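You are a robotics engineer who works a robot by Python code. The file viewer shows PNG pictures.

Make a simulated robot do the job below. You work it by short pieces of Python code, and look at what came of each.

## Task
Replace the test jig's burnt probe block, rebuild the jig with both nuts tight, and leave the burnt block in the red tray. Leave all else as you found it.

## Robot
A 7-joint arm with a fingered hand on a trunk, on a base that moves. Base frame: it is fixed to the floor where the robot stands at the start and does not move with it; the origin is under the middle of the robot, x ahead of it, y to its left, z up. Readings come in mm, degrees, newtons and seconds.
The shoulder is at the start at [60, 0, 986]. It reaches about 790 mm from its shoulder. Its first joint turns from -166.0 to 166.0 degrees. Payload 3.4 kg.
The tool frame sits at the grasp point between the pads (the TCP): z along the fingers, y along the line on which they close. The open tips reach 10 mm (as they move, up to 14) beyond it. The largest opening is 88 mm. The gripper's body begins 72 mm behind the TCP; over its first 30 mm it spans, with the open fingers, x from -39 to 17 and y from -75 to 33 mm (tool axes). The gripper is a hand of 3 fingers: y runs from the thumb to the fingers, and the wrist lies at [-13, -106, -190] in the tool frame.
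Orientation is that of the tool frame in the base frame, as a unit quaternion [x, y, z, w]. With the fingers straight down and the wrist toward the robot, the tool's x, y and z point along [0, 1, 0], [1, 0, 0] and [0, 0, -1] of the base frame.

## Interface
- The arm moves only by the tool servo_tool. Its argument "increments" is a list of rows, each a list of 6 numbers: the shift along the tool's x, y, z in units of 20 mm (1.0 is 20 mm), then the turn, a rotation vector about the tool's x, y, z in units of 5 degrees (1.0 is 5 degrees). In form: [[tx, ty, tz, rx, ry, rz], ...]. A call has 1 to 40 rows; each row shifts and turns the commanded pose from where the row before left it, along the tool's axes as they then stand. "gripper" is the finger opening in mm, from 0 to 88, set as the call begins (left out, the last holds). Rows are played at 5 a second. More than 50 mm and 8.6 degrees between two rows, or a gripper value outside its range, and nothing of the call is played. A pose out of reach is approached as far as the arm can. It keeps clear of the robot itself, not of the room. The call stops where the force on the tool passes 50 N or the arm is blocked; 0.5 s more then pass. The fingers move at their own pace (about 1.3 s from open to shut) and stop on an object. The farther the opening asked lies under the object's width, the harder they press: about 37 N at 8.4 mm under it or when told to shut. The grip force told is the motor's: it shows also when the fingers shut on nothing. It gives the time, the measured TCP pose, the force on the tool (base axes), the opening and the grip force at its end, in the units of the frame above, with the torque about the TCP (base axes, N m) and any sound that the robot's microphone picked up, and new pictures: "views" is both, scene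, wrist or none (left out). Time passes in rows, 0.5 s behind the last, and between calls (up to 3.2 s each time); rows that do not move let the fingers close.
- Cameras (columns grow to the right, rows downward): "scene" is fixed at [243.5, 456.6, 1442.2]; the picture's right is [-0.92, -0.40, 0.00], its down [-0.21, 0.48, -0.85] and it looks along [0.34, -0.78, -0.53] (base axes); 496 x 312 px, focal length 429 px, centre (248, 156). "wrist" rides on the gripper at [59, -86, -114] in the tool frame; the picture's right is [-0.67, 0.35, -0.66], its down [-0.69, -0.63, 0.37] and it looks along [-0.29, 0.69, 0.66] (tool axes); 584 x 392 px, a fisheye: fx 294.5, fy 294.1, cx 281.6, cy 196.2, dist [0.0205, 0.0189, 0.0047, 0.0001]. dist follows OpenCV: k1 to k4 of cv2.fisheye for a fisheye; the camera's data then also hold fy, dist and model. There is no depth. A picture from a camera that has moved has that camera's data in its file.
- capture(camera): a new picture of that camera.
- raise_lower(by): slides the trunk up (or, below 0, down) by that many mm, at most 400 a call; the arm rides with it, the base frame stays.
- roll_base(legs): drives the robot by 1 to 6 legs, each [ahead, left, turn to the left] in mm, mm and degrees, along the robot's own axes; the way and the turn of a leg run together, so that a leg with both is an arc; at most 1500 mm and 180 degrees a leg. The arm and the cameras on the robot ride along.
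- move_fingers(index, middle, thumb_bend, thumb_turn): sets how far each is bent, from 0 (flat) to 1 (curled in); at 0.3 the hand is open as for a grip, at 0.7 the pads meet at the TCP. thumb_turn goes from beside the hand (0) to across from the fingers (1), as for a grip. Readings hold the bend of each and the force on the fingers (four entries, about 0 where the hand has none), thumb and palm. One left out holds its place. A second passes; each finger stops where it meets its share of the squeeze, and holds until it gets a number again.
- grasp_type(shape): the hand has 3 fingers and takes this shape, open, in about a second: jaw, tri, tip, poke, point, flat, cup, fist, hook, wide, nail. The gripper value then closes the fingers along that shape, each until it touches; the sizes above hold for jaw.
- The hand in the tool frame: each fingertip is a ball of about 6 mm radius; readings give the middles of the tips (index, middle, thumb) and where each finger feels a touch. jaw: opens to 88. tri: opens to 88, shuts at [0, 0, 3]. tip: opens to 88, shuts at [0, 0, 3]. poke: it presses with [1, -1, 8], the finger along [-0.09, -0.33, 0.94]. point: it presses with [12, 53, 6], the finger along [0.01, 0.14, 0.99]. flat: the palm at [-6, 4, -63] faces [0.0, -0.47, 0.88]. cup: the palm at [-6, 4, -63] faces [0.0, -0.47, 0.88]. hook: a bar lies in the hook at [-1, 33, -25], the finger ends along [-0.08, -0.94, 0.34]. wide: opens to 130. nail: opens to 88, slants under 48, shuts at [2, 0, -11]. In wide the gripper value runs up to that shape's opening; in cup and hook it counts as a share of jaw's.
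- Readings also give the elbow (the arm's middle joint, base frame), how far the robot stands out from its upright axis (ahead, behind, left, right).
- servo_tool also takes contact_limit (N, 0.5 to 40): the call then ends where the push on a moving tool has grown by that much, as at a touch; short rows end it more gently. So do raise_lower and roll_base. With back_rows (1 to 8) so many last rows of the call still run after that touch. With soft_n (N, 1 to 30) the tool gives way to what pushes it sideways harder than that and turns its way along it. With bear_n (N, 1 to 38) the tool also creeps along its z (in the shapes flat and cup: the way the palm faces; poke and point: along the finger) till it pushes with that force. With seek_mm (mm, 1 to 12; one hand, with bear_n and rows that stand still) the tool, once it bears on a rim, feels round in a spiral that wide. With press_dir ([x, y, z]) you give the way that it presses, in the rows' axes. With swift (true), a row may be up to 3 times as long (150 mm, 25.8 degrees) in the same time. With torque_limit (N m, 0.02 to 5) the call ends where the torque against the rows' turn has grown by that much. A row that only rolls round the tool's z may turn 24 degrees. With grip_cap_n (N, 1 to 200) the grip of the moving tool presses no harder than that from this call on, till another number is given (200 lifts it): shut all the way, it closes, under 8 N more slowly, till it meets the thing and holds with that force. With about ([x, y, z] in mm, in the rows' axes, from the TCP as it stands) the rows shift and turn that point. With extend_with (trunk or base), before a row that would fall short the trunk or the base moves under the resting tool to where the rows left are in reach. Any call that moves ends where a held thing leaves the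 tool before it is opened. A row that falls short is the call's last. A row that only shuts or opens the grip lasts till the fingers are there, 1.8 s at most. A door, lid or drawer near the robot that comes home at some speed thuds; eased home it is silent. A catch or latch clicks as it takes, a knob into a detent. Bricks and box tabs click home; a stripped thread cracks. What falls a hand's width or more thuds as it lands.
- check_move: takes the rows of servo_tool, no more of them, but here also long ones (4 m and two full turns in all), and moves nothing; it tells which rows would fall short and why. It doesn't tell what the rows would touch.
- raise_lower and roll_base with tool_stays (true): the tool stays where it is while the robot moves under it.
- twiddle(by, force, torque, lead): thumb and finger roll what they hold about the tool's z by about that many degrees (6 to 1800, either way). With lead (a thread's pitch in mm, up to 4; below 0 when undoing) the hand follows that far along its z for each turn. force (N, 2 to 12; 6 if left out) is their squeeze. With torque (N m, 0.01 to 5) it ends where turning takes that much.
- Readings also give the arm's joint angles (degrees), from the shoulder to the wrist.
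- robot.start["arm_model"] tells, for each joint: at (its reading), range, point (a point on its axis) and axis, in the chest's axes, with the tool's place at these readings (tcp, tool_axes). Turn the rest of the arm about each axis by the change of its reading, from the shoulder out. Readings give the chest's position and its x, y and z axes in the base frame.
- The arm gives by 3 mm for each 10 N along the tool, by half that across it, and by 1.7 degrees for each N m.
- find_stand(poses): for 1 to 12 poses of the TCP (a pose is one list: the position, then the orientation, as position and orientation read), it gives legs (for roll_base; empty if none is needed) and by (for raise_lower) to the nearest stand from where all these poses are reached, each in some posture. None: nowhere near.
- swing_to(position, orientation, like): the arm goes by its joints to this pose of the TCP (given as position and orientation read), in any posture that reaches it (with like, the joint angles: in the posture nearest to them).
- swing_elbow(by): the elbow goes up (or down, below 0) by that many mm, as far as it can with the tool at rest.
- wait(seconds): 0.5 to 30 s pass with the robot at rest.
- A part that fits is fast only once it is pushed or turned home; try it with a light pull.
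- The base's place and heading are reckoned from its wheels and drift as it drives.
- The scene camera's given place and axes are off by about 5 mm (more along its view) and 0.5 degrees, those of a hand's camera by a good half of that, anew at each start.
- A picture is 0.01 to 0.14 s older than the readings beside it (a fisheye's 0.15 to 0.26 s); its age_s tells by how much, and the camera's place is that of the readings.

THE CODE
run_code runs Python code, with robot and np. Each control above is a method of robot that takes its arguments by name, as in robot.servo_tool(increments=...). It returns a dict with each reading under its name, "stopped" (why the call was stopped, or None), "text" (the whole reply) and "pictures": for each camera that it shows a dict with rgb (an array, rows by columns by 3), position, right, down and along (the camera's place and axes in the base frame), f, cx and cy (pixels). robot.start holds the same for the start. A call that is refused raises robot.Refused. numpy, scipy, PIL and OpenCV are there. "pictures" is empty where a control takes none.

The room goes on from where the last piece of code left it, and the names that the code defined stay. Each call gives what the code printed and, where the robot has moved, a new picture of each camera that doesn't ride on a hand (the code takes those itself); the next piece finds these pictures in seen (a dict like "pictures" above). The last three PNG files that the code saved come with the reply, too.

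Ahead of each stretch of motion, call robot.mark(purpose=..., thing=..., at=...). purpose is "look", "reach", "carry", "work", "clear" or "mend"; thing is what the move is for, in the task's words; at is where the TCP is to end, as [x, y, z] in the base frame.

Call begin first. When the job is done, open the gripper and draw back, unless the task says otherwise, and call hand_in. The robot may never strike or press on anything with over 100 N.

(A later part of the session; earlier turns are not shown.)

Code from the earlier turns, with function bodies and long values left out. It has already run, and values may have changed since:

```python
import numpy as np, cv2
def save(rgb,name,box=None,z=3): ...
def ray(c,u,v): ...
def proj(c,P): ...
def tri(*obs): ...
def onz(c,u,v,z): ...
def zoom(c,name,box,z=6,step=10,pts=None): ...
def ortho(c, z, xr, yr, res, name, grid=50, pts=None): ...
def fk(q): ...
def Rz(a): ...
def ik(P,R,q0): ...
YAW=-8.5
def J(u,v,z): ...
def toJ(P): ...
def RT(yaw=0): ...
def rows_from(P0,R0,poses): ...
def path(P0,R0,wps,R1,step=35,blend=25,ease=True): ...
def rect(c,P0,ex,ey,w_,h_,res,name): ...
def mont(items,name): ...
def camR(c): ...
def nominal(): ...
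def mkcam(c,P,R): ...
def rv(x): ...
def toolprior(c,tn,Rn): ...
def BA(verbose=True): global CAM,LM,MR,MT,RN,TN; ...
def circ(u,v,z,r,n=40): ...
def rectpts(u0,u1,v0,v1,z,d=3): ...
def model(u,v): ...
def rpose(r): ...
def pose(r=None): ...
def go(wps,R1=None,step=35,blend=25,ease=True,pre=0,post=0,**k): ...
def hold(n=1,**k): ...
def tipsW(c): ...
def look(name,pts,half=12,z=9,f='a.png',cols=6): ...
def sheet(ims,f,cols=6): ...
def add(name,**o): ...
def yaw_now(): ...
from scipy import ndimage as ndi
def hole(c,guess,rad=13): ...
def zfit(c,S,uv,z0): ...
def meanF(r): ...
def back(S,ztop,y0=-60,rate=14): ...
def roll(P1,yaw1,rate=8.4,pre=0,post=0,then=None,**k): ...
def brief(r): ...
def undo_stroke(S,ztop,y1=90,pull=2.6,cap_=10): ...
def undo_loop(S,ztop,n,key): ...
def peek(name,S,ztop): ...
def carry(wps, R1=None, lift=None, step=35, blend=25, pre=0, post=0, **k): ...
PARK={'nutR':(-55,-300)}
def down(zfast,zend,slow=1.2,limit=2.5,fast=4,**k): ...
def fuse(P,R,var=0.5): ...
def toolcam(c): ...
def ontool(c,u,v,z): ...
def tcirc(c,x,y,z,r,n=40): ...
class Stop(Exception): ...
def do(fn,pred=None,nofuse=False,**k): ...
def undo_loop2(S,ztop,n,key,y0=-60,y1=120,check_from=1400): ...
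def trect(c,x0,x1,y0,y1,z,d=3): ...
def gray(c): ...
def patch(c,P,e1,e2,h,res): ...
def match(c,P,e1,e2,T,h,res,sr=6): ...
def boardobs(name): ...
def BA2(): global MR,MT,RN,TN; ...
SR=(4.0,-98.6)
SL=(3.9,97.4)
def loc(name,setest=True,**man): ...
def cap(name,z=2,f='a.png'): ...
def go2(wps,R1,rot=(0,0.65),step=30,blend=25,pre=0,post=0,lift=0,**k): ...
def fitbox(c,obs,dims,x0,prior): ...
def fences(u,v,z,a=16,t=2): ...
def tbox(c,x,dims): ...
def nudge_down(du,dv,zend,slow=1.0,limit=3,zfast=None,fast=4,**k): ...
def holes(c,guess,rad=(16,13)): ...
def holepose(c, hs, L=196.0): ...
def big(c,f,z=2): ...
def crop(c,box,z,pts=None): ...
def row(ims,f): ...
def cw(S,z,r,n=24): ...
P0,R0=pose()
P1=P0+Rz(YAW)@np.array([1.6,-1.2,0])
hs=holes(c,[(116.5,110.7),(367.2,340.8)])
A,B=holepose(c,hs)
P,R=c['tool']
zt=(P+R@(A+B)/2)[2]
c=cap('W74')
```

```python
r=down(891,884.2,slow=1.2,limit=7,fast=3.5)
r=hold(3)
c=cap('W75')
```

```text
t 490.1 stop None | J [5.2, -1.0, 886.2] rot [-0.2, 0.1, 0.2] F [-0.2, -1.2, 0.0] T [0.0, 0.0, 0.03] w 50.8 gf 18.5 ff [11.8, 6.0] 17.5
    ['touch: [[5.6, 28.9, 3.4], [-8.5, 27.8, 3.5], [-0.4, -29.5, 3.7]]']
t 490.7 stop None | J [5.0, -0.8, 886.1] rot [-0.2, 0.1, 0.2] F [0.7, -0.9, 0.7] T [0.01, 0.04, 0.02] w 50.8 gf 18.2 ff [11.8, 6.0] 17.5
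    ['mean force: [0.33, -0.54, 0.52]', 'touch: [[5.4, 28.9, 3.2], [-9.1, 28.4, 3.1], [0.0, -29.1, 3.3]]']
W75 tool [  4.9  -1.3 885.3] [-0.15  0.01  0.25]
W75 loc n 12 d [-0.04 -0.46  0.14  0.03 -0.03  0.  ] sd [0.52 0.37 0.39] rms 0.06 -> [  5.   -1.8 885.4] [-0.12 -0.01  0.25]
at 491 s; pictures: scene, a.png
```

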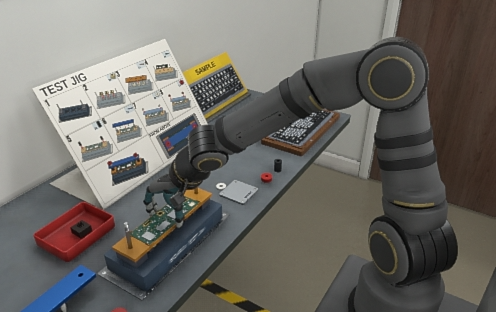

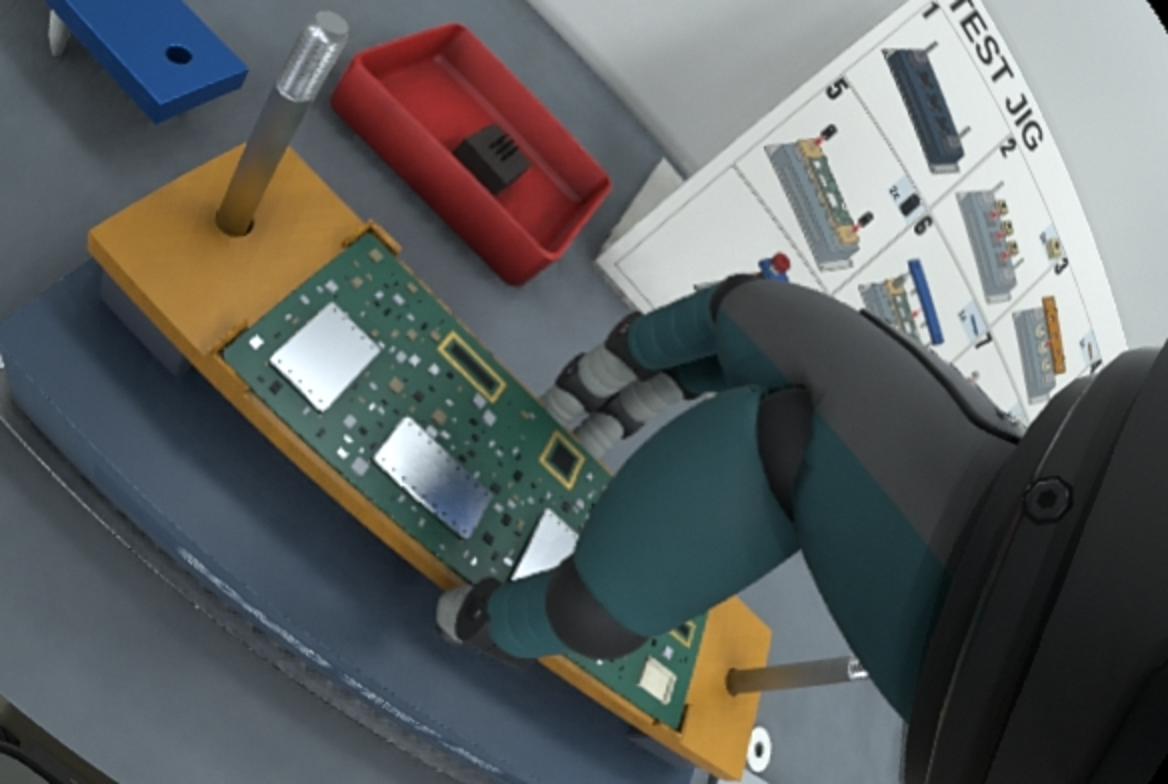

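```python
robot.mark(purpose='clear',thing='orange board plate',at=[float(x) for x in J(5,-2,915)])
r=hold(2,gripper=66)
print(PARK)
robot.mark(purpose='reach',thing='left spacer',at=[float(x) for x in J(-50.2,239.4,844.6)])
r=carry([J(0,10,972),J(-45,170,968),J(-50.2,239.4,915),J(-50.2,239.4,872)],RT(0),lift=12,step=34,blend=30,post=2)
c=cap('W76')
big(CAM['W44'],'b.png')
```

```text
t 492.1 stop None | J [5.0, -1.0, 885.7] rot [-0.2, 0.1, 0.2] F [0.2, -0.6, 0.0] T [0.01, 0.0, 0.01] w 66.1 gf 0.1 ff [0.0, 0.0] 0.0
    ['mean force: [0.03, -0.03, 0.14]']
{'nutR': array([ -56.1, -299.4,  834.2]), 'washerR': array([  25., -217.,  825.]), 'nutL': array([-49.9, 190.1, 832.4]), 'bar': array([ 55.9, 275.5, 852.5]), 'spL': array([-50.2, 239.4, 844.6]), 'spR': array([ -56.1, -353.8,  843.5]), 'plate': array([ 56.5, 236.2, 861.7])}
t 495.9 stop None | J [-50.4, 238.6, 872.6] rot [-0.2, 0.1, 0.2] F [-0.2, 0.1, 0.0] T [0.04, 0.01, 0.0] w 65.6 gf 0.1 ff [0.0, 0.0] 0.1
    ['mean force: [0.68, -0.49, -0.08]']
W76 tool [-50.  239.  872.8] [-0.04  0.01  0.05]
W76 loc n 4 d [ 0.6   0.66  0.67 -0.08 -0.02  0.1 ] sd [0.76 0.77 0.62] rms 0.03 -> [-49.5 239.7 873.5] [-0.12 -0.02  0.15]
at 496 s; pictures: scene, a.png, b.png
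```

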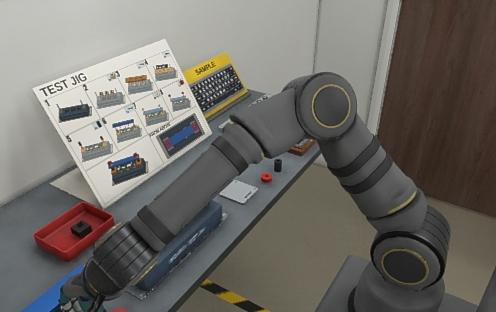

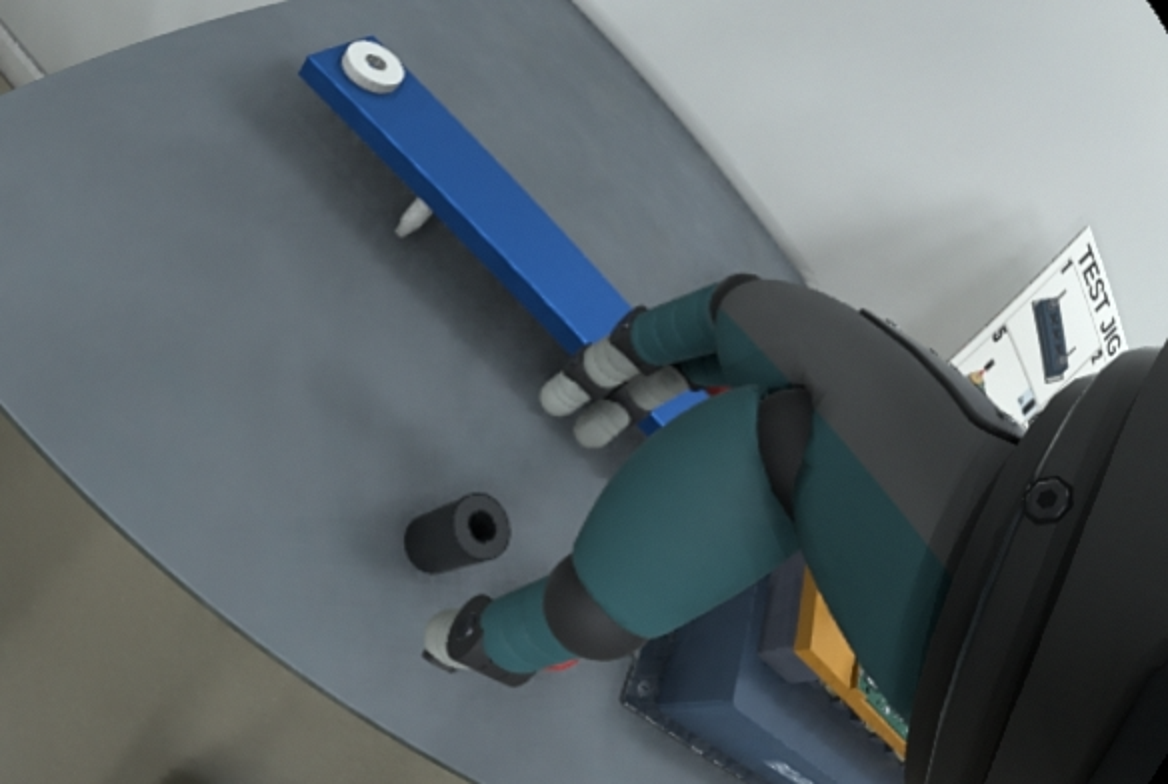

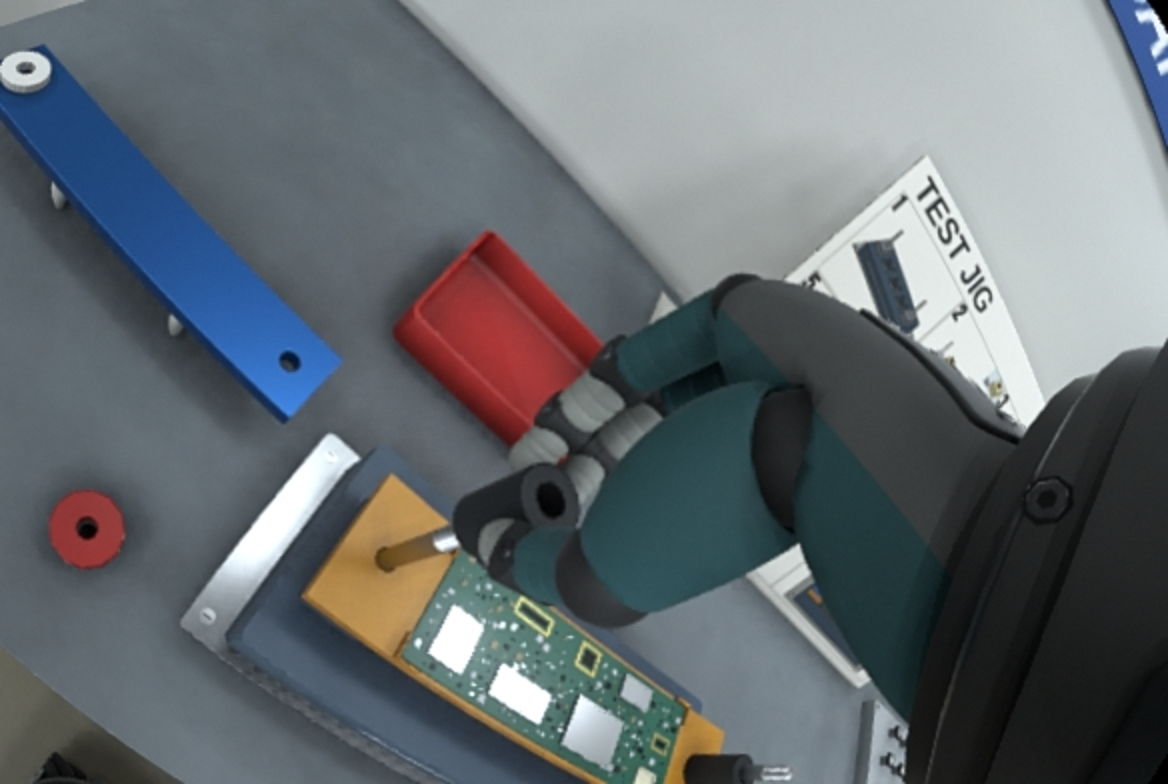

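```python
c=CAM['W76']
def darkhole(c,g,rad=8,frac=0.5):
    im=c['rgb'].astype(float).mean(2); u0,v0=int(round(g[0])),int(round(g[1]))
    a=cv2.resize(im[v0-rad:v0+rad+1,u0-rad:u0+rad+1],None,fx=4,fy=4,interpolation=cv2.INTER_CUBIC)
    yy,xx=np.mgrid[:a.shape[0],:a.shape[1]]; q=np.hypot(xx-a.shape[1]/2+.5,yy-a.shape[0]/2+.5)/4
    ref=np.median(a[(q>rad-1.2)&(q<rad+.3)]); lo=np.percentile(a[q<4],50); m=ndi.binary_fill_holes((a<lo+frac*(ref-lo))&(q<rad))
    lab,n=ndi.label(m); k=1+np.argmax(ndi.sum(m,lab,range(1,n+1))); y,x=ndi.center_of_mass(lab==k)
    return np.array([u0-rad+(x+.5)/4-.5,v0-rad+(y+.5)/4-.5]),(lab==k).sum()/16
h,a=darkhole(c,(240.5,262.5),11); print(h,a)
p=onz(c,*h,850.3); print(toJ(p)); P,R=c['tool']; print(R.T@(p-P))
S=toJ(p)[:2]
row([crop(c,(195,235,265,295),9,cw(S,850.3,9.5)+cw(S,820.3,9.5)+cw(S,850.3,4.5)),crop(CAM['W44'],(215,220,295,290),8,cw(SL,943.6,3))],'b.png')
P,R=CAM['W44']['tool']; print(toJ(P))
```

```text
[240.58007219 262.89855623] 164.5
[-49.7 237.7 850.3]
[-1.97862553 -0.15267151 23.2008335 ]
[  4.2  99.1 972.1]
at 496 s; pictures: t.png, b.png
```

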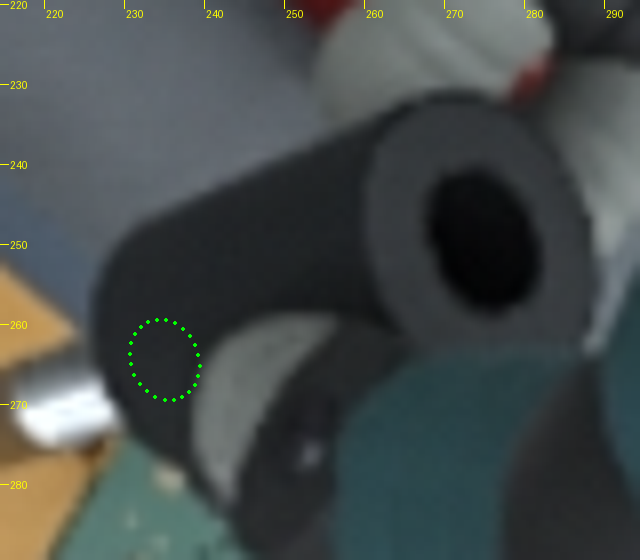

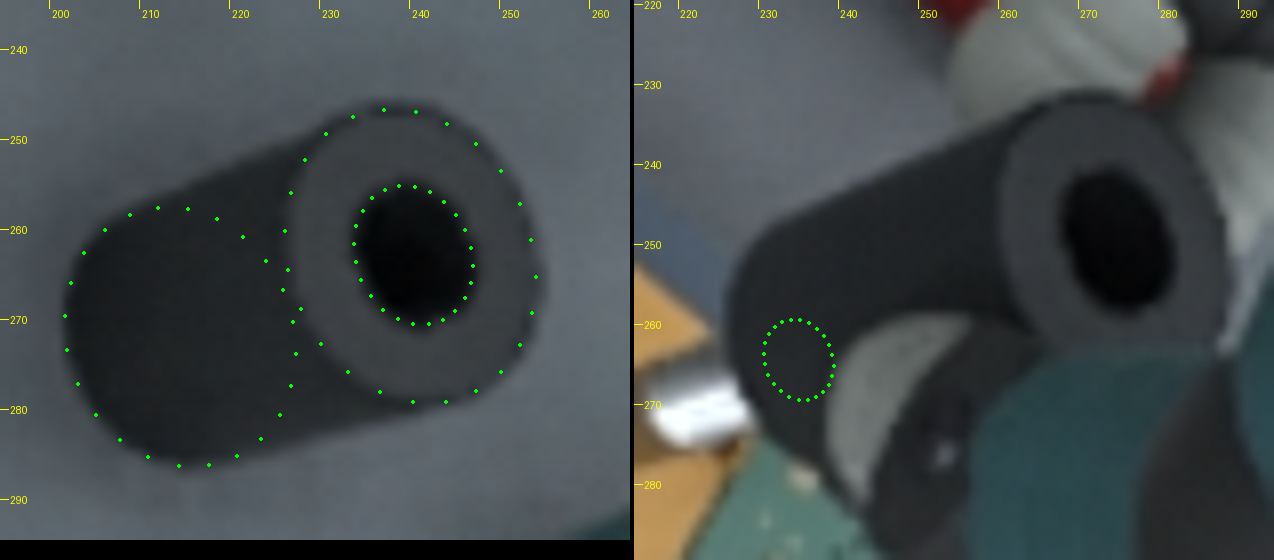

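```python
P0,R0=pose()
r=go([np.r_[P0[:2],844.8]],R1=R0,step=9,gripper=34)
r=hold(5,gripper=5,grip_cap_n=10)
c=cap('W77',f='b.png')
assert 13<r['grip_width']<22
robot.mark(purpose='carry',thing='left spacer, onto the left stud',at=[float(x) for x in J(4.0,99.1,911)])
r=carry([J(-48,230,930),J(-15,150,990),J(4.0,99.1,990),J(4.0,99.1,973)],RT(0),lift=16,step=30,blend=22,post=3)
c=cap('W78')
```

```text
t 497.4 stop None | J [-50.6, 240.2, 843.9] rot [-0.2, 0.1, 0.2] F [-0.4, -0.6, -0.7] T [0.0, 0.0, 0.03] w 33.8 gf 0.0 ff [0.0, 0.0] 0.1
t 499.2 stop None | J [-50.4, 240.1, 843.8] rot [-0.2, 0.1, 0.2] F [1.0, -0.2, -0.7] T [-0.02, -0.03, -0.01] w 16.9 gf 6.8 ff [2.3, 1.9] 4.2
    ['mean force: [-0.16, -0.09, -0.06]', 'touch: [[3.2, 6.8, 3.2], [-7.5, 9.2, 2.6], [-0.5, -7.9, 1.7]]']
W77 tool [-50.4 239.9 844.1] [-0.15  0.01  0.18]
W77 loc n 4 d [ 0.29  0.24 -0.82  0.05  0.05  0.03] sd [0.68 0.68 0.61] rms 0.06 -> [-50.1 240.2 843.3] [-0.1   0.06  0.21]
t 502.6 stop None | J [2.6, 97.1, 973.1] rot [-0.1, -0.1, -0.3] F [0.3, -0.5, 0.4] T [-0.02, -0.03, 0.01] w 15.3 gf 7.2 ff [2.6, 3.3] 5.4
    ['mean force: [0.04, -0.1, -0.38]', 'touch: [[2.8, 7.1, 2.7], [-7.7, 8.4, 3.0], [-1.2, -8.8, 0.9]]']
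W78 tool [  2.9  97.9 973.3] [-0.03 -0.03 -0.07]
W78 loc n 3 d [-0.68 -0.93  0.02  0.01 -0.01 -0.1 ] sd [0.79 0.74 0.49] rms 0.04 -> [  2.3  96.9 973.3] [-0.01 -0.04 -0.16]
at 503 s; pictures: scene, b.png, a.png
```

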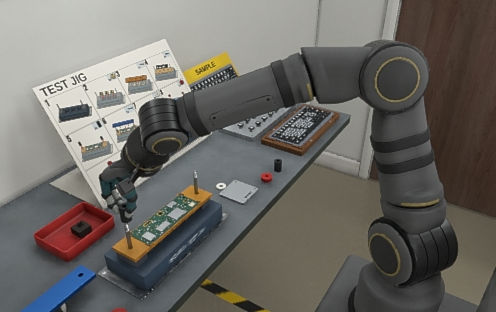

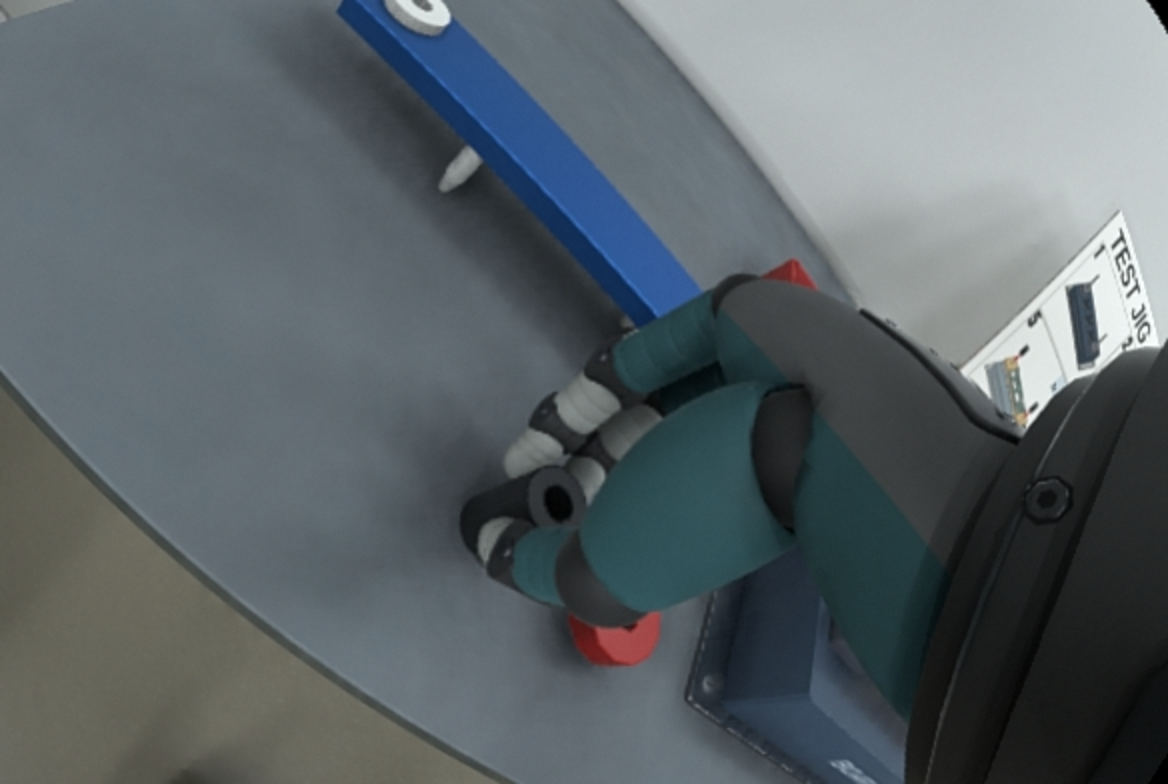

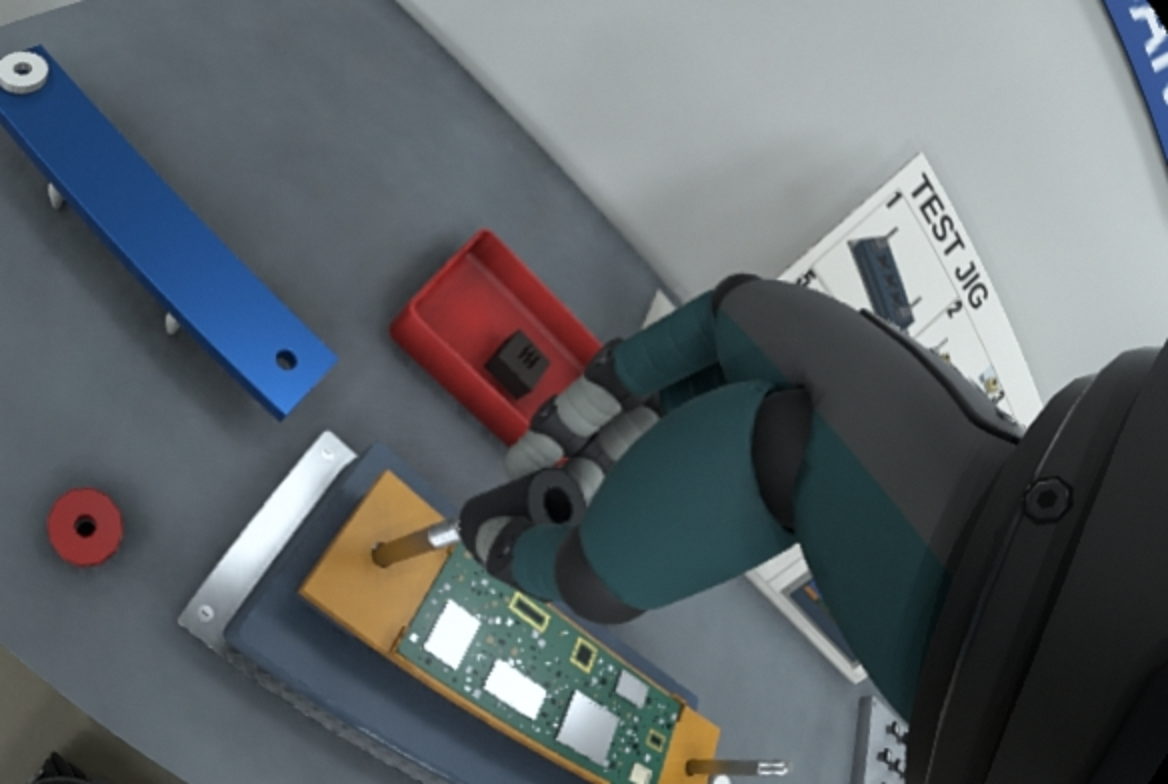

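```python
def tw(c,pts): P,R=c['tool']; return [P+R@np.array(p) for p in pts]
def ct(x,y,z,r,n=24): return [(x+r*np.cos(t),y+r*np.sin(t),z) for t in np.linspace(0,2*np.pi,n,endpoint=False)]
ims=[]
for n,zt in [('W77',-6.8),('W78',-6.8)]:
    c=CAM[n]; h,a=darkhole(c,(277.5,249.5),11); p=ontool(c,*h,zt); print(n,h,a,p)
    pts=tw(c,ct(*p,9.75)+ct(*p,4.5)+ct(p[0],p[1],p[2]+30,9.75))
    if n=='W78': pts+=cw(SL,930,4,12)+cw(SL,886,4,12)
    ims.append(crop(c,(180,220,300,300) if n=='W78' else (220,220,300,300),6,pts))
row(ims,'a.png')
c=CAM['W78']
print({k:toJ(v) for k,v in LM.items() if k[0]!='p'})
row([crop(c,(335,365,405,392),8,cw(SR,943.6,3,12)+cw(SR,886,4,12)),crop(c,(85,285,125,325),8,[LM[k] for k in LM if k[0]=='j']),crop(c,(145,205,185,245),8,[LM[k] for k in LM if k[0]=='j'])],'b.png')
```

```text
W77 [278.6501938  251.29321705] 201.5625 [-4.4  1.3 -6.8]
W78 [278.37548263 252.34322716] 194.25 [-4.5  0.6 -6.8]
{'nutR': array([  4.2, -99.1, 944.8]), 'nutL': array([  3.6,  97.3, 944.6]), 'sA': array([   3. , -193. ,  825.8]), 'sB': array([ -53.4, -193.2,  825.7]), 'sC': array([ -53.5, -249. ,  826.2]), 'sD': array([   3. , -248.9,  826.3]), 'jFR': array([  51.7, -133.2,  824. ]), 'bTR': array([ 349.1, -417.8, 1087.5]), 'bBL': array([198.1,   0.4, 826.5]), 'bBR': array([ 201.5, -421.2,  826.2]), 'jNR': array([ -43.5, -133.3,  822.5]), 'tR': array([  3.9, -98.5, 943.9]), 'tL': array([  3.9,  97.5, 943.3]), 'jNL': array([-44.2, 131.5, 823.3]), 'jFL': array([ 51.7, 131.6, 823. ])}
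at 503 s; pictures: a.png, t.png, b.png
```

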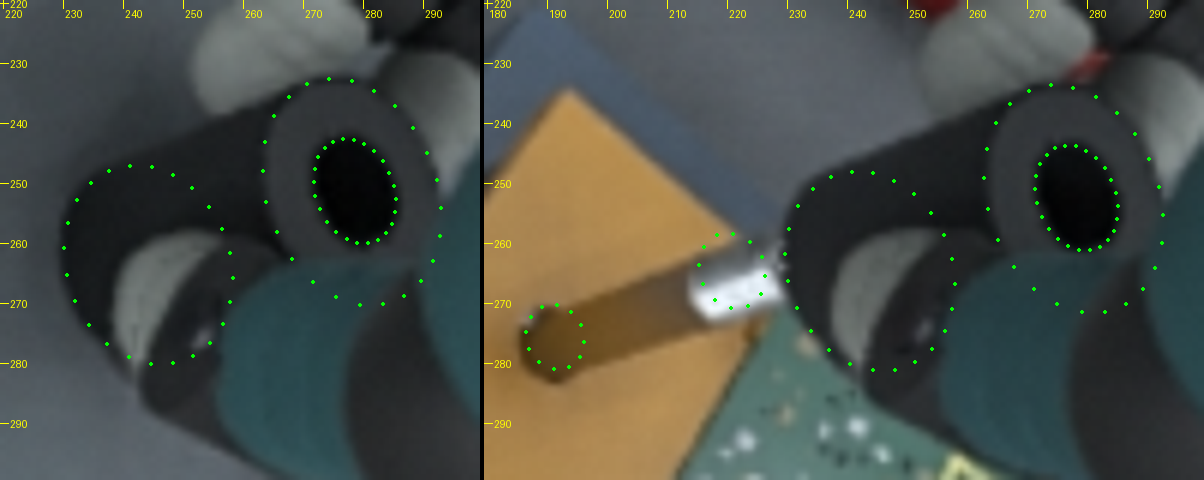

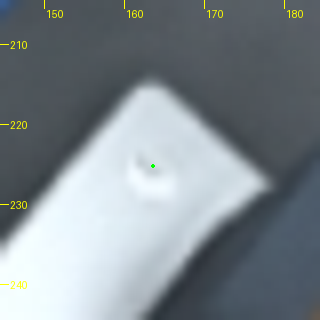

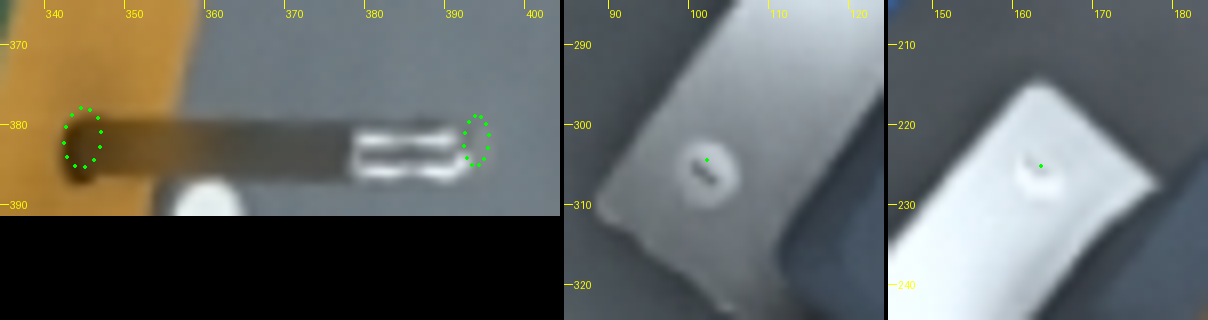

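```python
c=loc('W78',jNL=(102.4,305.9),jFL=(163.5,226.0),tR=(393.3,383.3))
P,R=c['tool']; h,a=darkhole(c,(277.5,249.5),11); p=ontool(c,*h,-6.8); b=P+R@(p+[0,0,30]); print('spacer bottom',toJ(b))
pts=tw(c,ct(*p,9.75)+ct(*p,4.5)+ct(p[0],p[1],p[2]+30,9.75))+cw(SL,930,4,12)+cw(SL,886,4,12)+cw(SL,943.6,3,12)
c2=CAM['W44']; h2,a=darkhole(c2,(275,249.5),11); p2=ontool(c2,*h2,-6.0); P2,R2=c2['tool']; print('W44',h2,p2,toJ(P2+R2@(p2+[0,0,30])))
pts2=tw(c2,ct(*p2,9.75)+ct(*p2,4.5)+ct(p2[0],p2[1],p2[2]+30,9.75))+cw(SL,930,4,12)+cw(SL,886,4,12)
crop(c,(180,220,300,300),9,pts).save('a.png'); crop(c2,(180,220,300,300),9,pts2).save('b.png')
```

```text
W78 loc n 6 d [ 0.25 -0.75  0.58  0.05  0.06 -0.19] sd [0.25 0.27 0.42] rms 0.28 -> [  3.2  97.2 973.9] [ 0.03  0.03 -0.25]
spacer bottom [  3.8  92.7 950.7]
W44 [274.84577611 249.77263654] [-2.5  1.  -6. ] [  5.1  96.6 948.1]
at 503 s; pictures: a.png, t.png, b.png
```

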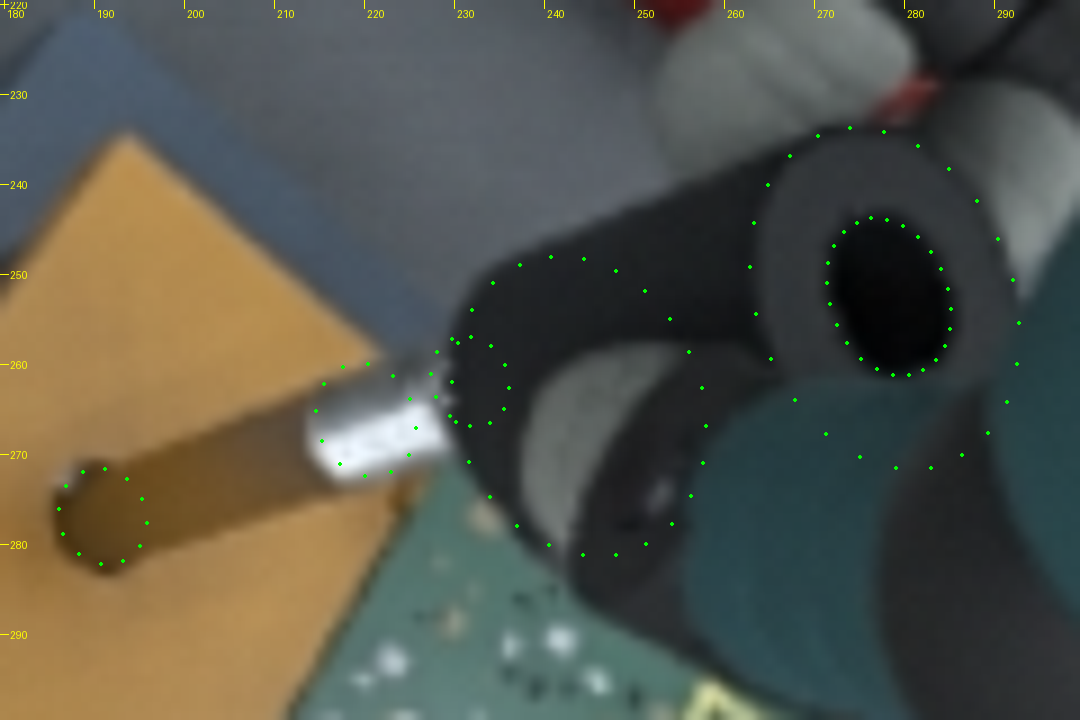

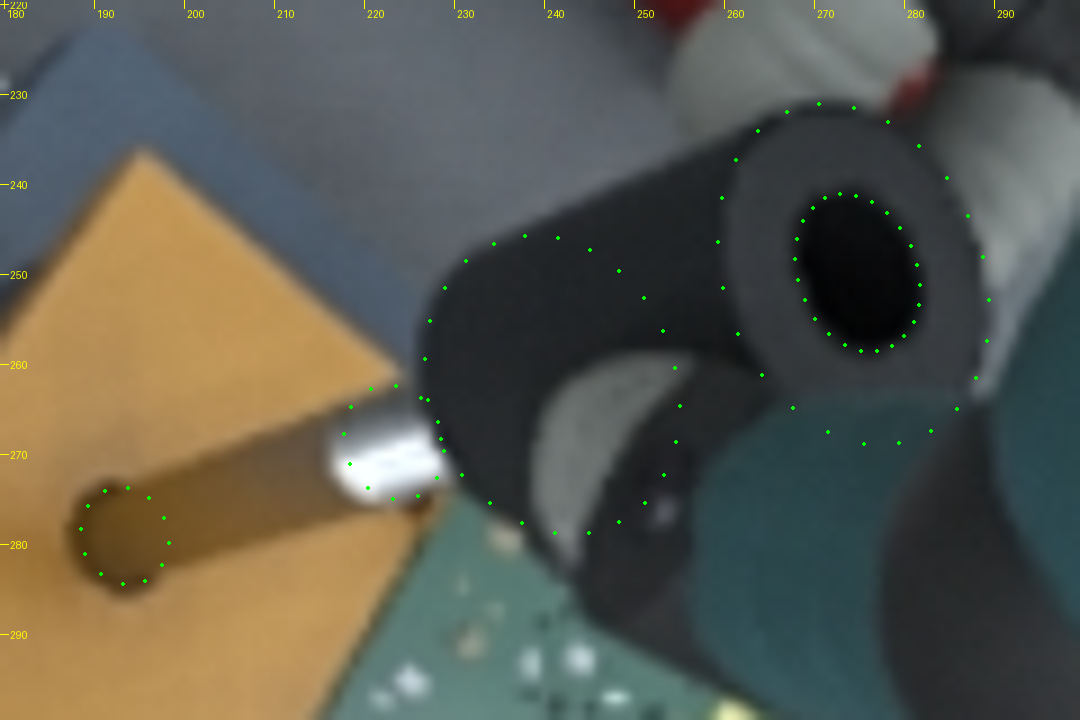

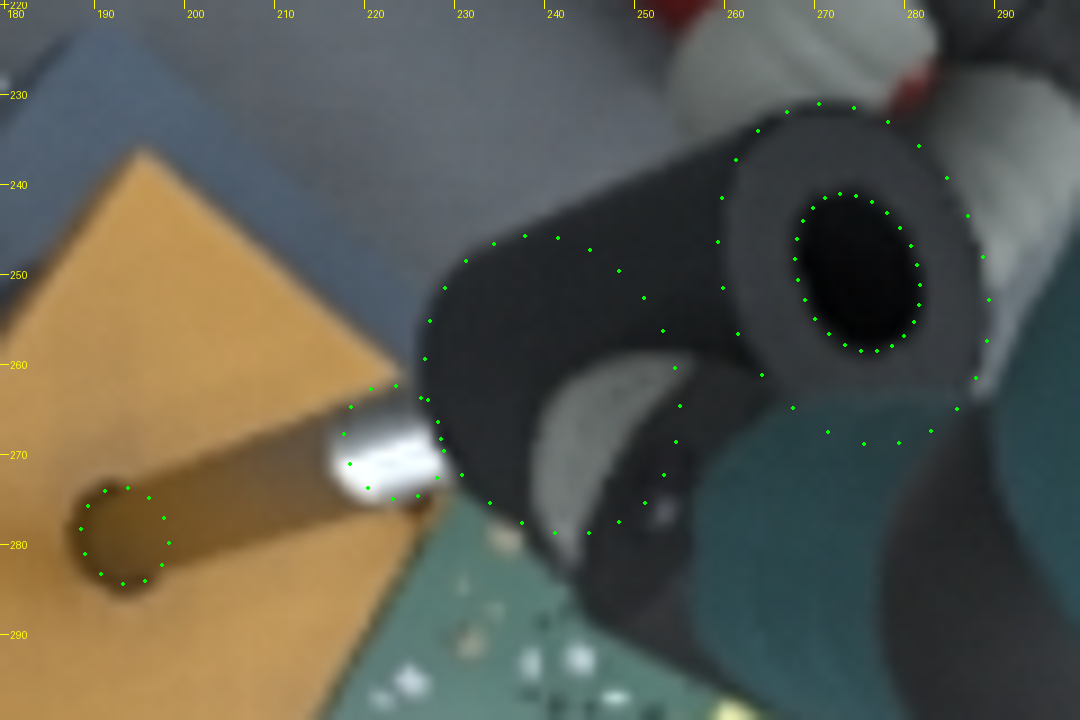

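```python
def shift(du,dv,z,dyaw=0,post=3,step=4,**k):
    P0,R0=pose(); P1=P0+Rz(YAW)@np.array([du,dv,0]); P1[2]=z
    return go([P1],R1=Rz(dyaw)@R0,step=step,post=post,**k)
def match(c0,uv,c1,guess=None,rad=7,srch=6):
    # template from c0 around uv, found in c1 near guess (sub-pixel)
    g=lambda c:cv2.resize(c['rgb'].astype(np.float32),None,fx=4,fy=4,interpolation=cv2.INTER_CUBIC)
    A,B=g(c0),g(c1); guess=uv if guess is None else guess
    a=((np.array(uv)+.5)*4-.5).round().astype(int); b=((np.array(guess)+.5)*4-.5).round().astype(int); R_=rad*4; S_=srch*4
    T=A[a[1]-R_:a[1]+R_+1,a[0]-R_:a[0]+R_+1]; y0=max(0,b[1]-R_-S_); x0=max(0,b[0]-R_-S_); I=B[y0:b[1]+R_+S_+1,x0:b[0]+R_+S_+1]
    m=cv2.matchTemplate(I,T,cv2.TM_CCOEFF_NORMED); _,mx,_,l=cv2.minMaxLoc(m)
    return np.array(uv)+(np.array([x0+l[0]+R_,y0+l[1]+R_])-a)/4,mx
def reloc(name,ref):
    man={}
    for k,uv in CAM[ref].get('man',{}).items():
        try:
            g=proj(CAM[name],LM[k])[0]; u,q=match(CAM[ref],uv,CAM[name],g)
            if q>0.8: man[k]=tuple(u)
        except Exception as e: pass
    print(man); return loc(name,**man)
r=shift(0.6,4.2,969.8)
c=cap('W79'); c=reloc('W79','W78')
P,R=c['tool']; h,a=darkhole(c,(277.5,249.5),11); p=ontool(c,*h,-6.8); b=P+R@(p+[0,0,30]); print('spacer bottom',p,toJ(b))
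pts=tw(c,ct(*p,9.75)+ct(*p,4.5)+ct(p[0],p[1],p[2]+30,9.75))+cw(SL,930,4,12)+cw(SL,886,4,12)+cw(SL,943.6,3,12)
crop(c,(180,220,300,300),9,pts).save('a.png')
```

```text
t 503.8 stop None | J [4.0, 101.5, 968.3] rot [-0.1, -0.1, -0.3] F [-0.3, 0.2, -0.2] T [0.01, -0.04, 0.01] w 15.3 gf 6.8 ff [2.5, 3.3] 5.4
    ['mean force: [0.2, -0.15, -0.17]', 'touch: [[3.4, 7.4, 2.8], [-8.4, 9.3, 2.9], [-0.6, -9.4, 1.1]]']
W79 tool [  3.9 101.  969.1] [ 0.01  0.01 -0.26]
Traceback (most recent call last):
  File "code104", line 21, in <module>
    c=cap('W79'); c=reloc('W79','W78')
  File "code65", line 16, in cap
    _cap(name,z,f); return loc(name)
                           ~~~^^^^^^
  File "code65", line 4, in loc
    c=CAM[name]; o=boardobs(name); o={l:uv for l,uv in o.items() if l in LM}; o.update(c.get('man',{})); o.update(man); c['man']=dict(c.get('man',{}),**man)
                   ~~~~~~~~^^^^^^
  File "code63", line 31, in boardobs
    uv=match(CAM[name],LM.get(l,P),eX,eY,T,13,0.5)
TypeError: match() takes from 3 to 6 positional arguments but 7 were given
at 504 s; pictures: scene, a.png
```

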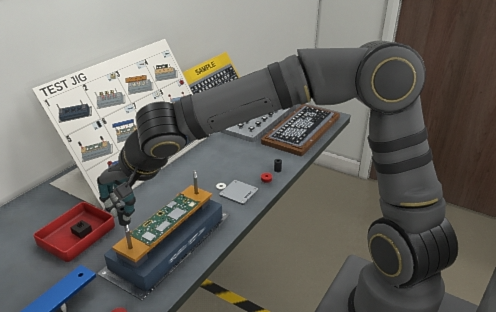

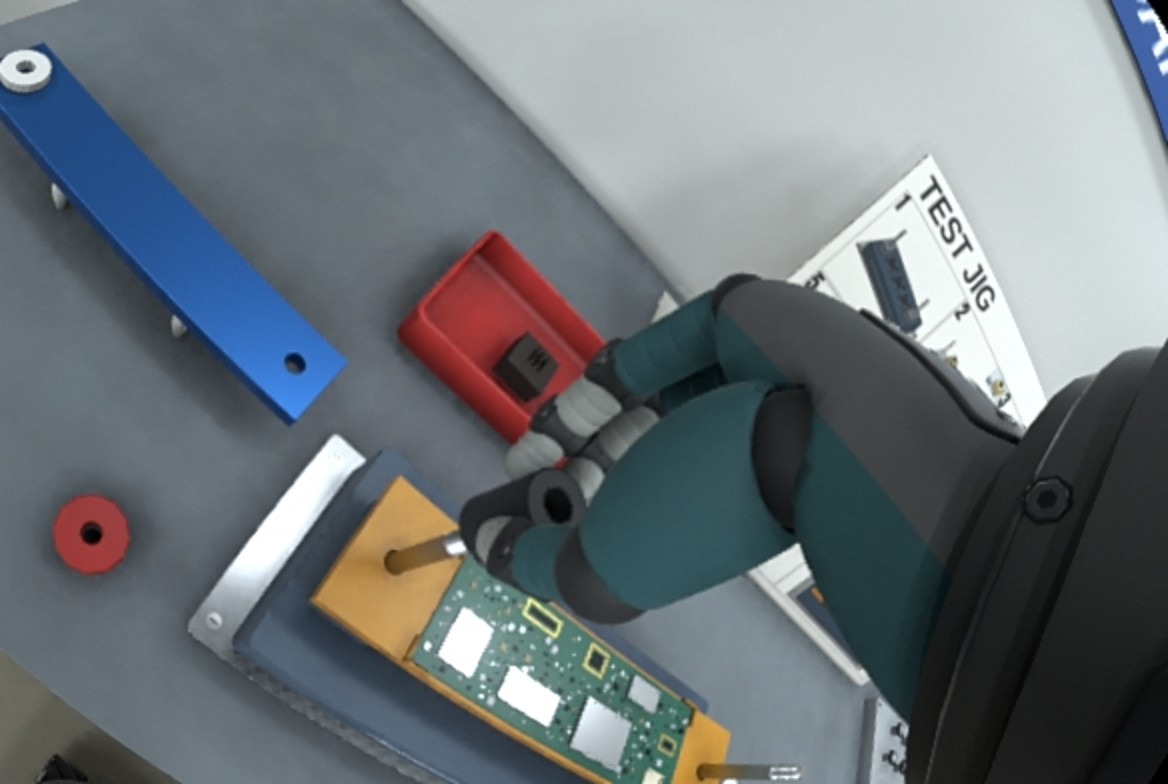

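```python
import linecache,re
tmatch=match
found=[]
for i in range(1,110):
    L=linecache.getlines(f'code{i}')
    for j,l in enumerate(L):
        m=re.match(r'def (\w+)\(',l)
        if m: found.append((m.group(1),i,j))
from collections import Counter
print([f for f in found if f[0] in('match','crop','row','cw','ct','tw','big','shift','darkhole','reloc')])
print(sorted(set(f[0] for f in found)))
old=[f for f in found if f[0]=='match' and f[1]<100][-1]
L=linecache.getlines(f'code{old[1]}'); src=[L[old[2]]]
for l in L[old[2]+1:]:
    if l.strip() and not l.startswith(' '): break
    src.append(l)
print(''.join(src))
```

```text
[('match', 63, 12), ('big', 90, 1), ('crop', 94, 0), ('row', 94, 2), ('cw', 94, 6), ('darkhole', 100, 1), ('tw', 102, 0), ('ct', 102, 1), ('shift', 104, 0), ('match', 104, 3), ('reloc', 104, 11)]
['BA', 'BA2', 'J', 'RT', 'Rz', 'add', 'back', 'big', 'boardobs', 'brief', 'camR', 'cap', 'carry', 'circ', 'crop', 'ct', 'cw', 'darkhole', 'do', 'down', 'fences', 'fitbox', 'fk', 'fuse', 'go', 'go2', 'gray', 'hold', 'hole', 'holepose', 'holes', 'ik', 'loc', 'look', 'match', 'meanF', 'mkcam', 'model', 'mont', 'nominal', 'nudge_down', 'ontool', 'onz', 'ortho', 'patch', 'path', 'peek', 'pose', 'proj', 'ray', 'rect', 'rectpts', 'reloc', 'roll', 'row', 'rows_from', 'rpose', 'rv', 'save', 'sheet', 'shift', 'tbox', 'tcirc', 'tipsW', 'toJ', 'toolcam', 'toolprior', 'trect', 'tri', 'tw', 'undo_loop', 'undo_loop2', 'undo_stroke', 'yaw_now', 'zfit', 'zoom']
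at 504 s; pictures: none, as the robot has not moved
```

```python
exec(''.join(src))
def reloc(name,ref):
    man={}
    for k,uv in CAM[ref].get('man',{}).items():
        try:
            g=proj(CAM[name],LM[k])[0]; u,q=tmatch(CAM[ref],uv,CAM[name],g)
            if q>0.8: man[k]=tuple(u)
        except Exception as e: pass
    print(man); return loc(name,**man)
c=reloc('W79','W78')
P,R=c['tool']; h,a=darkhole(c,(277.5,249.5),11); p=ontool(c,*h,-6.8); b=P+R@(p+[0,0,30]); print('spacer bottom',p,toJ(b))
pts=tw(c,ct(*p,9.75)+ct(*p,4.5)+ct(p[0],p[1],p[2]+30,9.75))+cw(SL,930,4,12)+cw(SL,886,4,12)+cw(SL,943.6,3,12)
crop(c,(180,220,300,300),9,pts).save('a.png')
```

```text
{'jNL': (np.float64(106.65), np.float64(309.65)), 'jFL': (np.float64(167.75), np.float64(228.25))}
W79 loc n 6 d [ 0.2   0.54 -0.14  0.01 -0.02 -0.02] sd [0.24 0.24 0.45] rms 0.07 -> [  4.  101.5 969. ] [ 0.02 -0.01 -0.28]
spacer bottom [-4.5  0.7 -6.8] [  4.7  97.  945.8]
at 504 s; pictures: t.png, a.png
```

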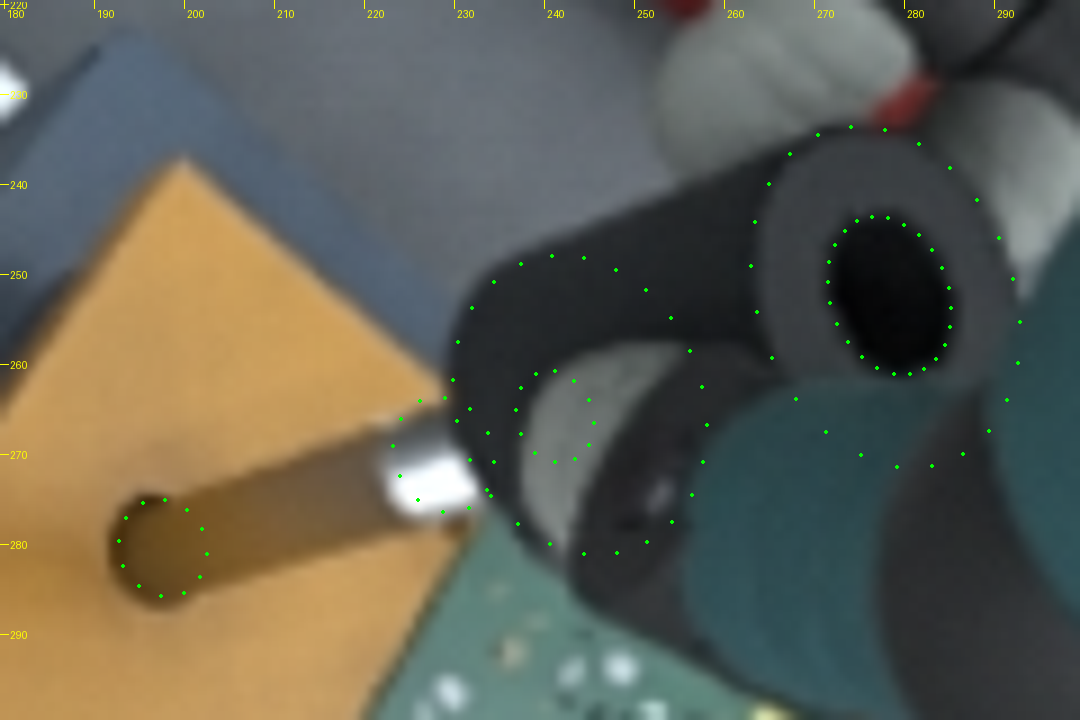

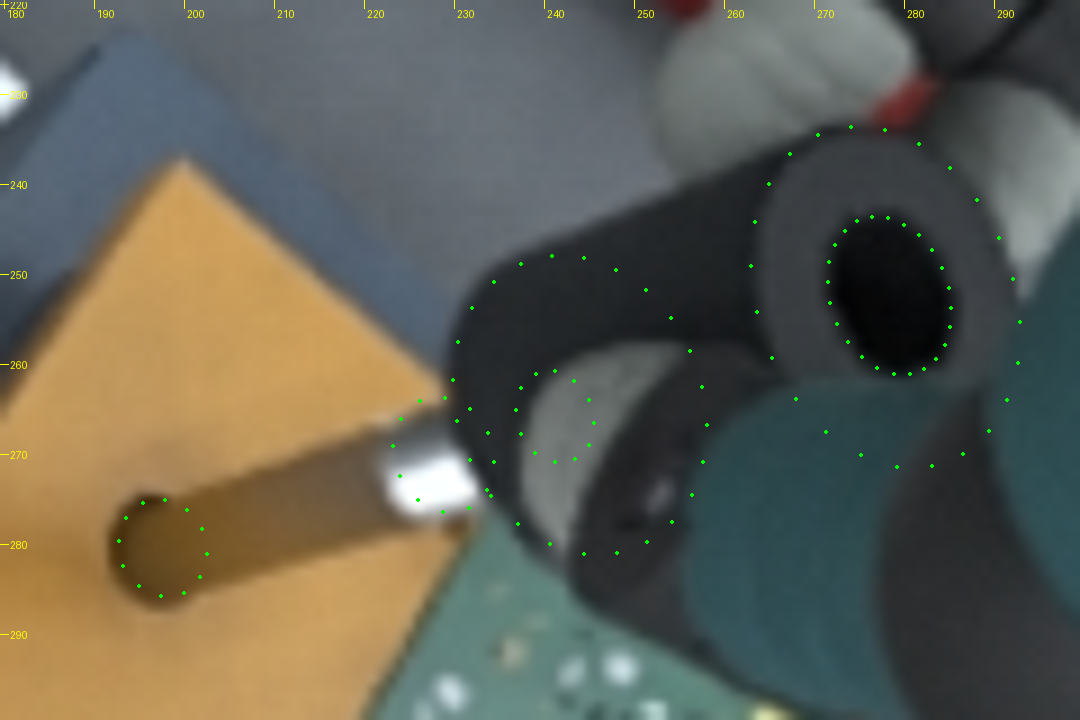

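```python
r=nudge_down(-0.3,0.1,960,slow=1.3,limit=3)
if not r['stopped']:
    r=down(913,908.6,slow=1.2,limit=4,fast=4.5)
r=hold(2)
c=cap('W80')
```

```text
t 506.1 stop None | J [3.1, 102.6, 960.6] rot [-0.1, -0.1, -0.3] F [0.4, 0.2, 0.7] T [0.0, 0.0, 0.0] w 15.2 gf 9.0 ff [2.4, 4.2] 6.4
    ['touch: [[2.1, 6.6, 3.2], [-8.0, 8.8, 2.6], [-1.8, -8.0, 1.7]]']
t 509.4 stop None | J [3.9, 102.4, 908.5] rot [-0.2, 0.0, -0.3] F [-0.1, -1.3, 0.8] T [0.01, -0.01, -0.04] w 14.5 gf 9.7 ff [3.5, 4.8] 7.7
    ['touch: [[4.1, 6.8, 2.9], [-7.8, 8.7, 3.1], [-2.1, -7.3, 2.0]]']
t 509.9 stop None | J [3.9, 102.4, 908.3] rot [0.0, 0.0, -0.3] F [-0.1, 0.2, 0.0] T [-0.02, -0.03, 0.01] w 14.5 gf 10.1 ff [3.7, 4.6] 7.9
    ['mean force: [-0.48, -0.5, 0.34]', 'touch: [[3.6, 7.2, 3.2], [-8.0, 8.9, 2.8], [-1.1, -7.4, 1.8]]']
W80 tool [  3.6 102.  908.5] [-0.03 -0.04 -0.26]
W80 loc n 7 d [-0.07  0.03 -0.   -0.01 -0.01  0.01] sd [0.62 0.54 0.45] rms 0.06 -> [  3.5 102.  908.4] [-0.04 -0.05 -0.26]
at 510 s; pictures: scene, a.png
```

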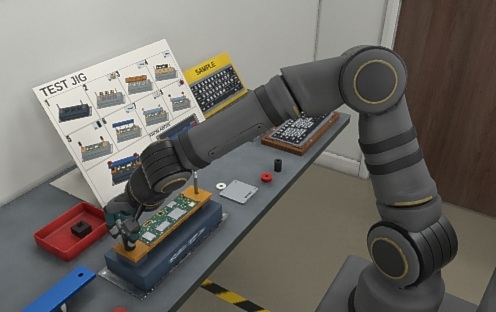

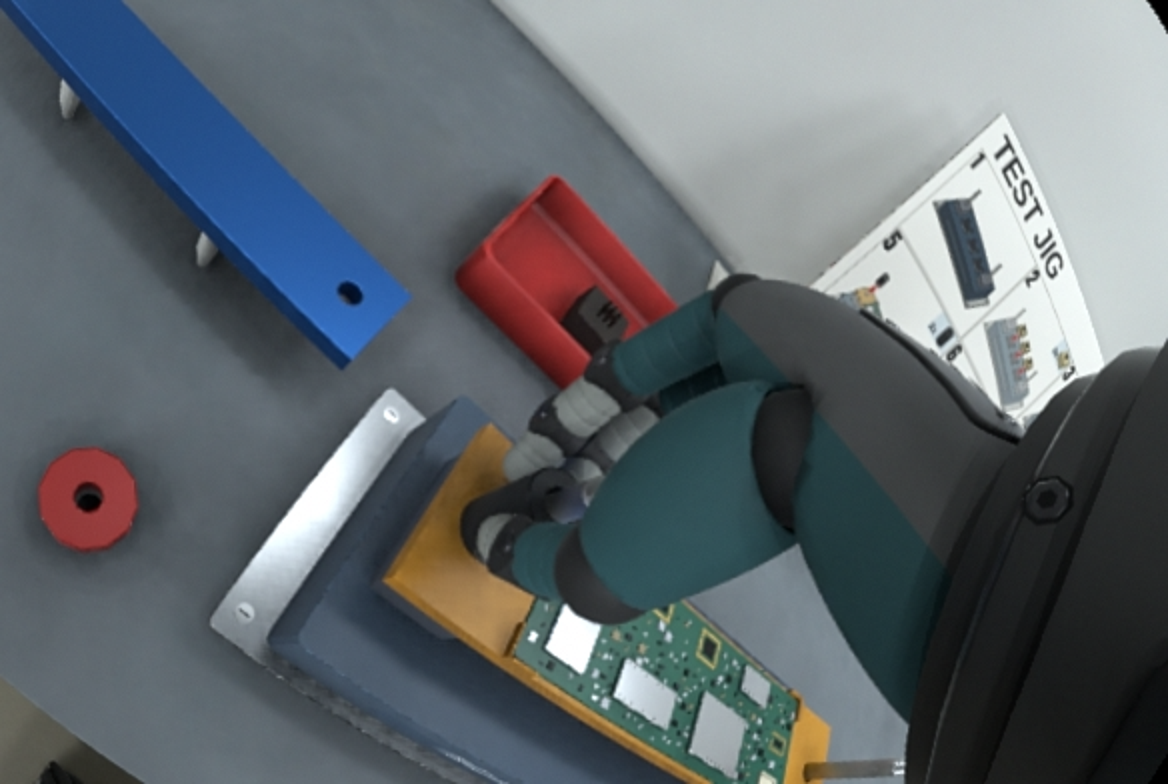

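```python
robot.mark(purpose='clear',thing='left spacer',at=[float(x) for x in J(3.5,102,965)])
r=hold(2,gripper=36)
robot.mark(purpose='reach',thing='right spacer',at=[float(x) for x in J(-56.1,-353.8,844.3)])
r=carry([J(3.5,100,978),J(-30,-110,980),J(-56.1,-340,935),J(-56.1,-353.8,895),J(-56.1,-353.8,870)],RT(0),lift=24,step=36,blend=22,post=2)
c=cap('W81')
```

```text
t 511.5 stop None | J [4.0, 102.4, 908.3] rot [0.0, 0.0, -0.3] F [-0.6, -0.2, -0.7] T [0.01, -0.02, -0.01] w 35.6 gf 0.0 ff [0.0, 0.0] 0.0
    ['mean force: [-0.02, -0.16, 0.02]']
t 516.8 stop None | J [-56.9, -353.6, 869.7] rot [-0.0, -0.2, -0.1] F [0.7, 0.0, 0.3] T [-0.02, -0.03, 0.02] w 35.6 gf 0.1 ff [0.0, 0.0] 0.0
    ['mean force: [-0.09, -0.08, -0.31]']
W81 tool [ -56.6 -354.   869.7] [ 0.01 -0.02 -0.04]
W81 loc n 3 d [-0.51 -0.89 -0.02  0.02 -0.02 -0.08] sd [0.77 0.57 0.46] rms 0.08 -> [ -57.  -354.9  869.7] [ 0.03 -0.04 -0.11]
at 517 s; pictures: scene, a.png
```

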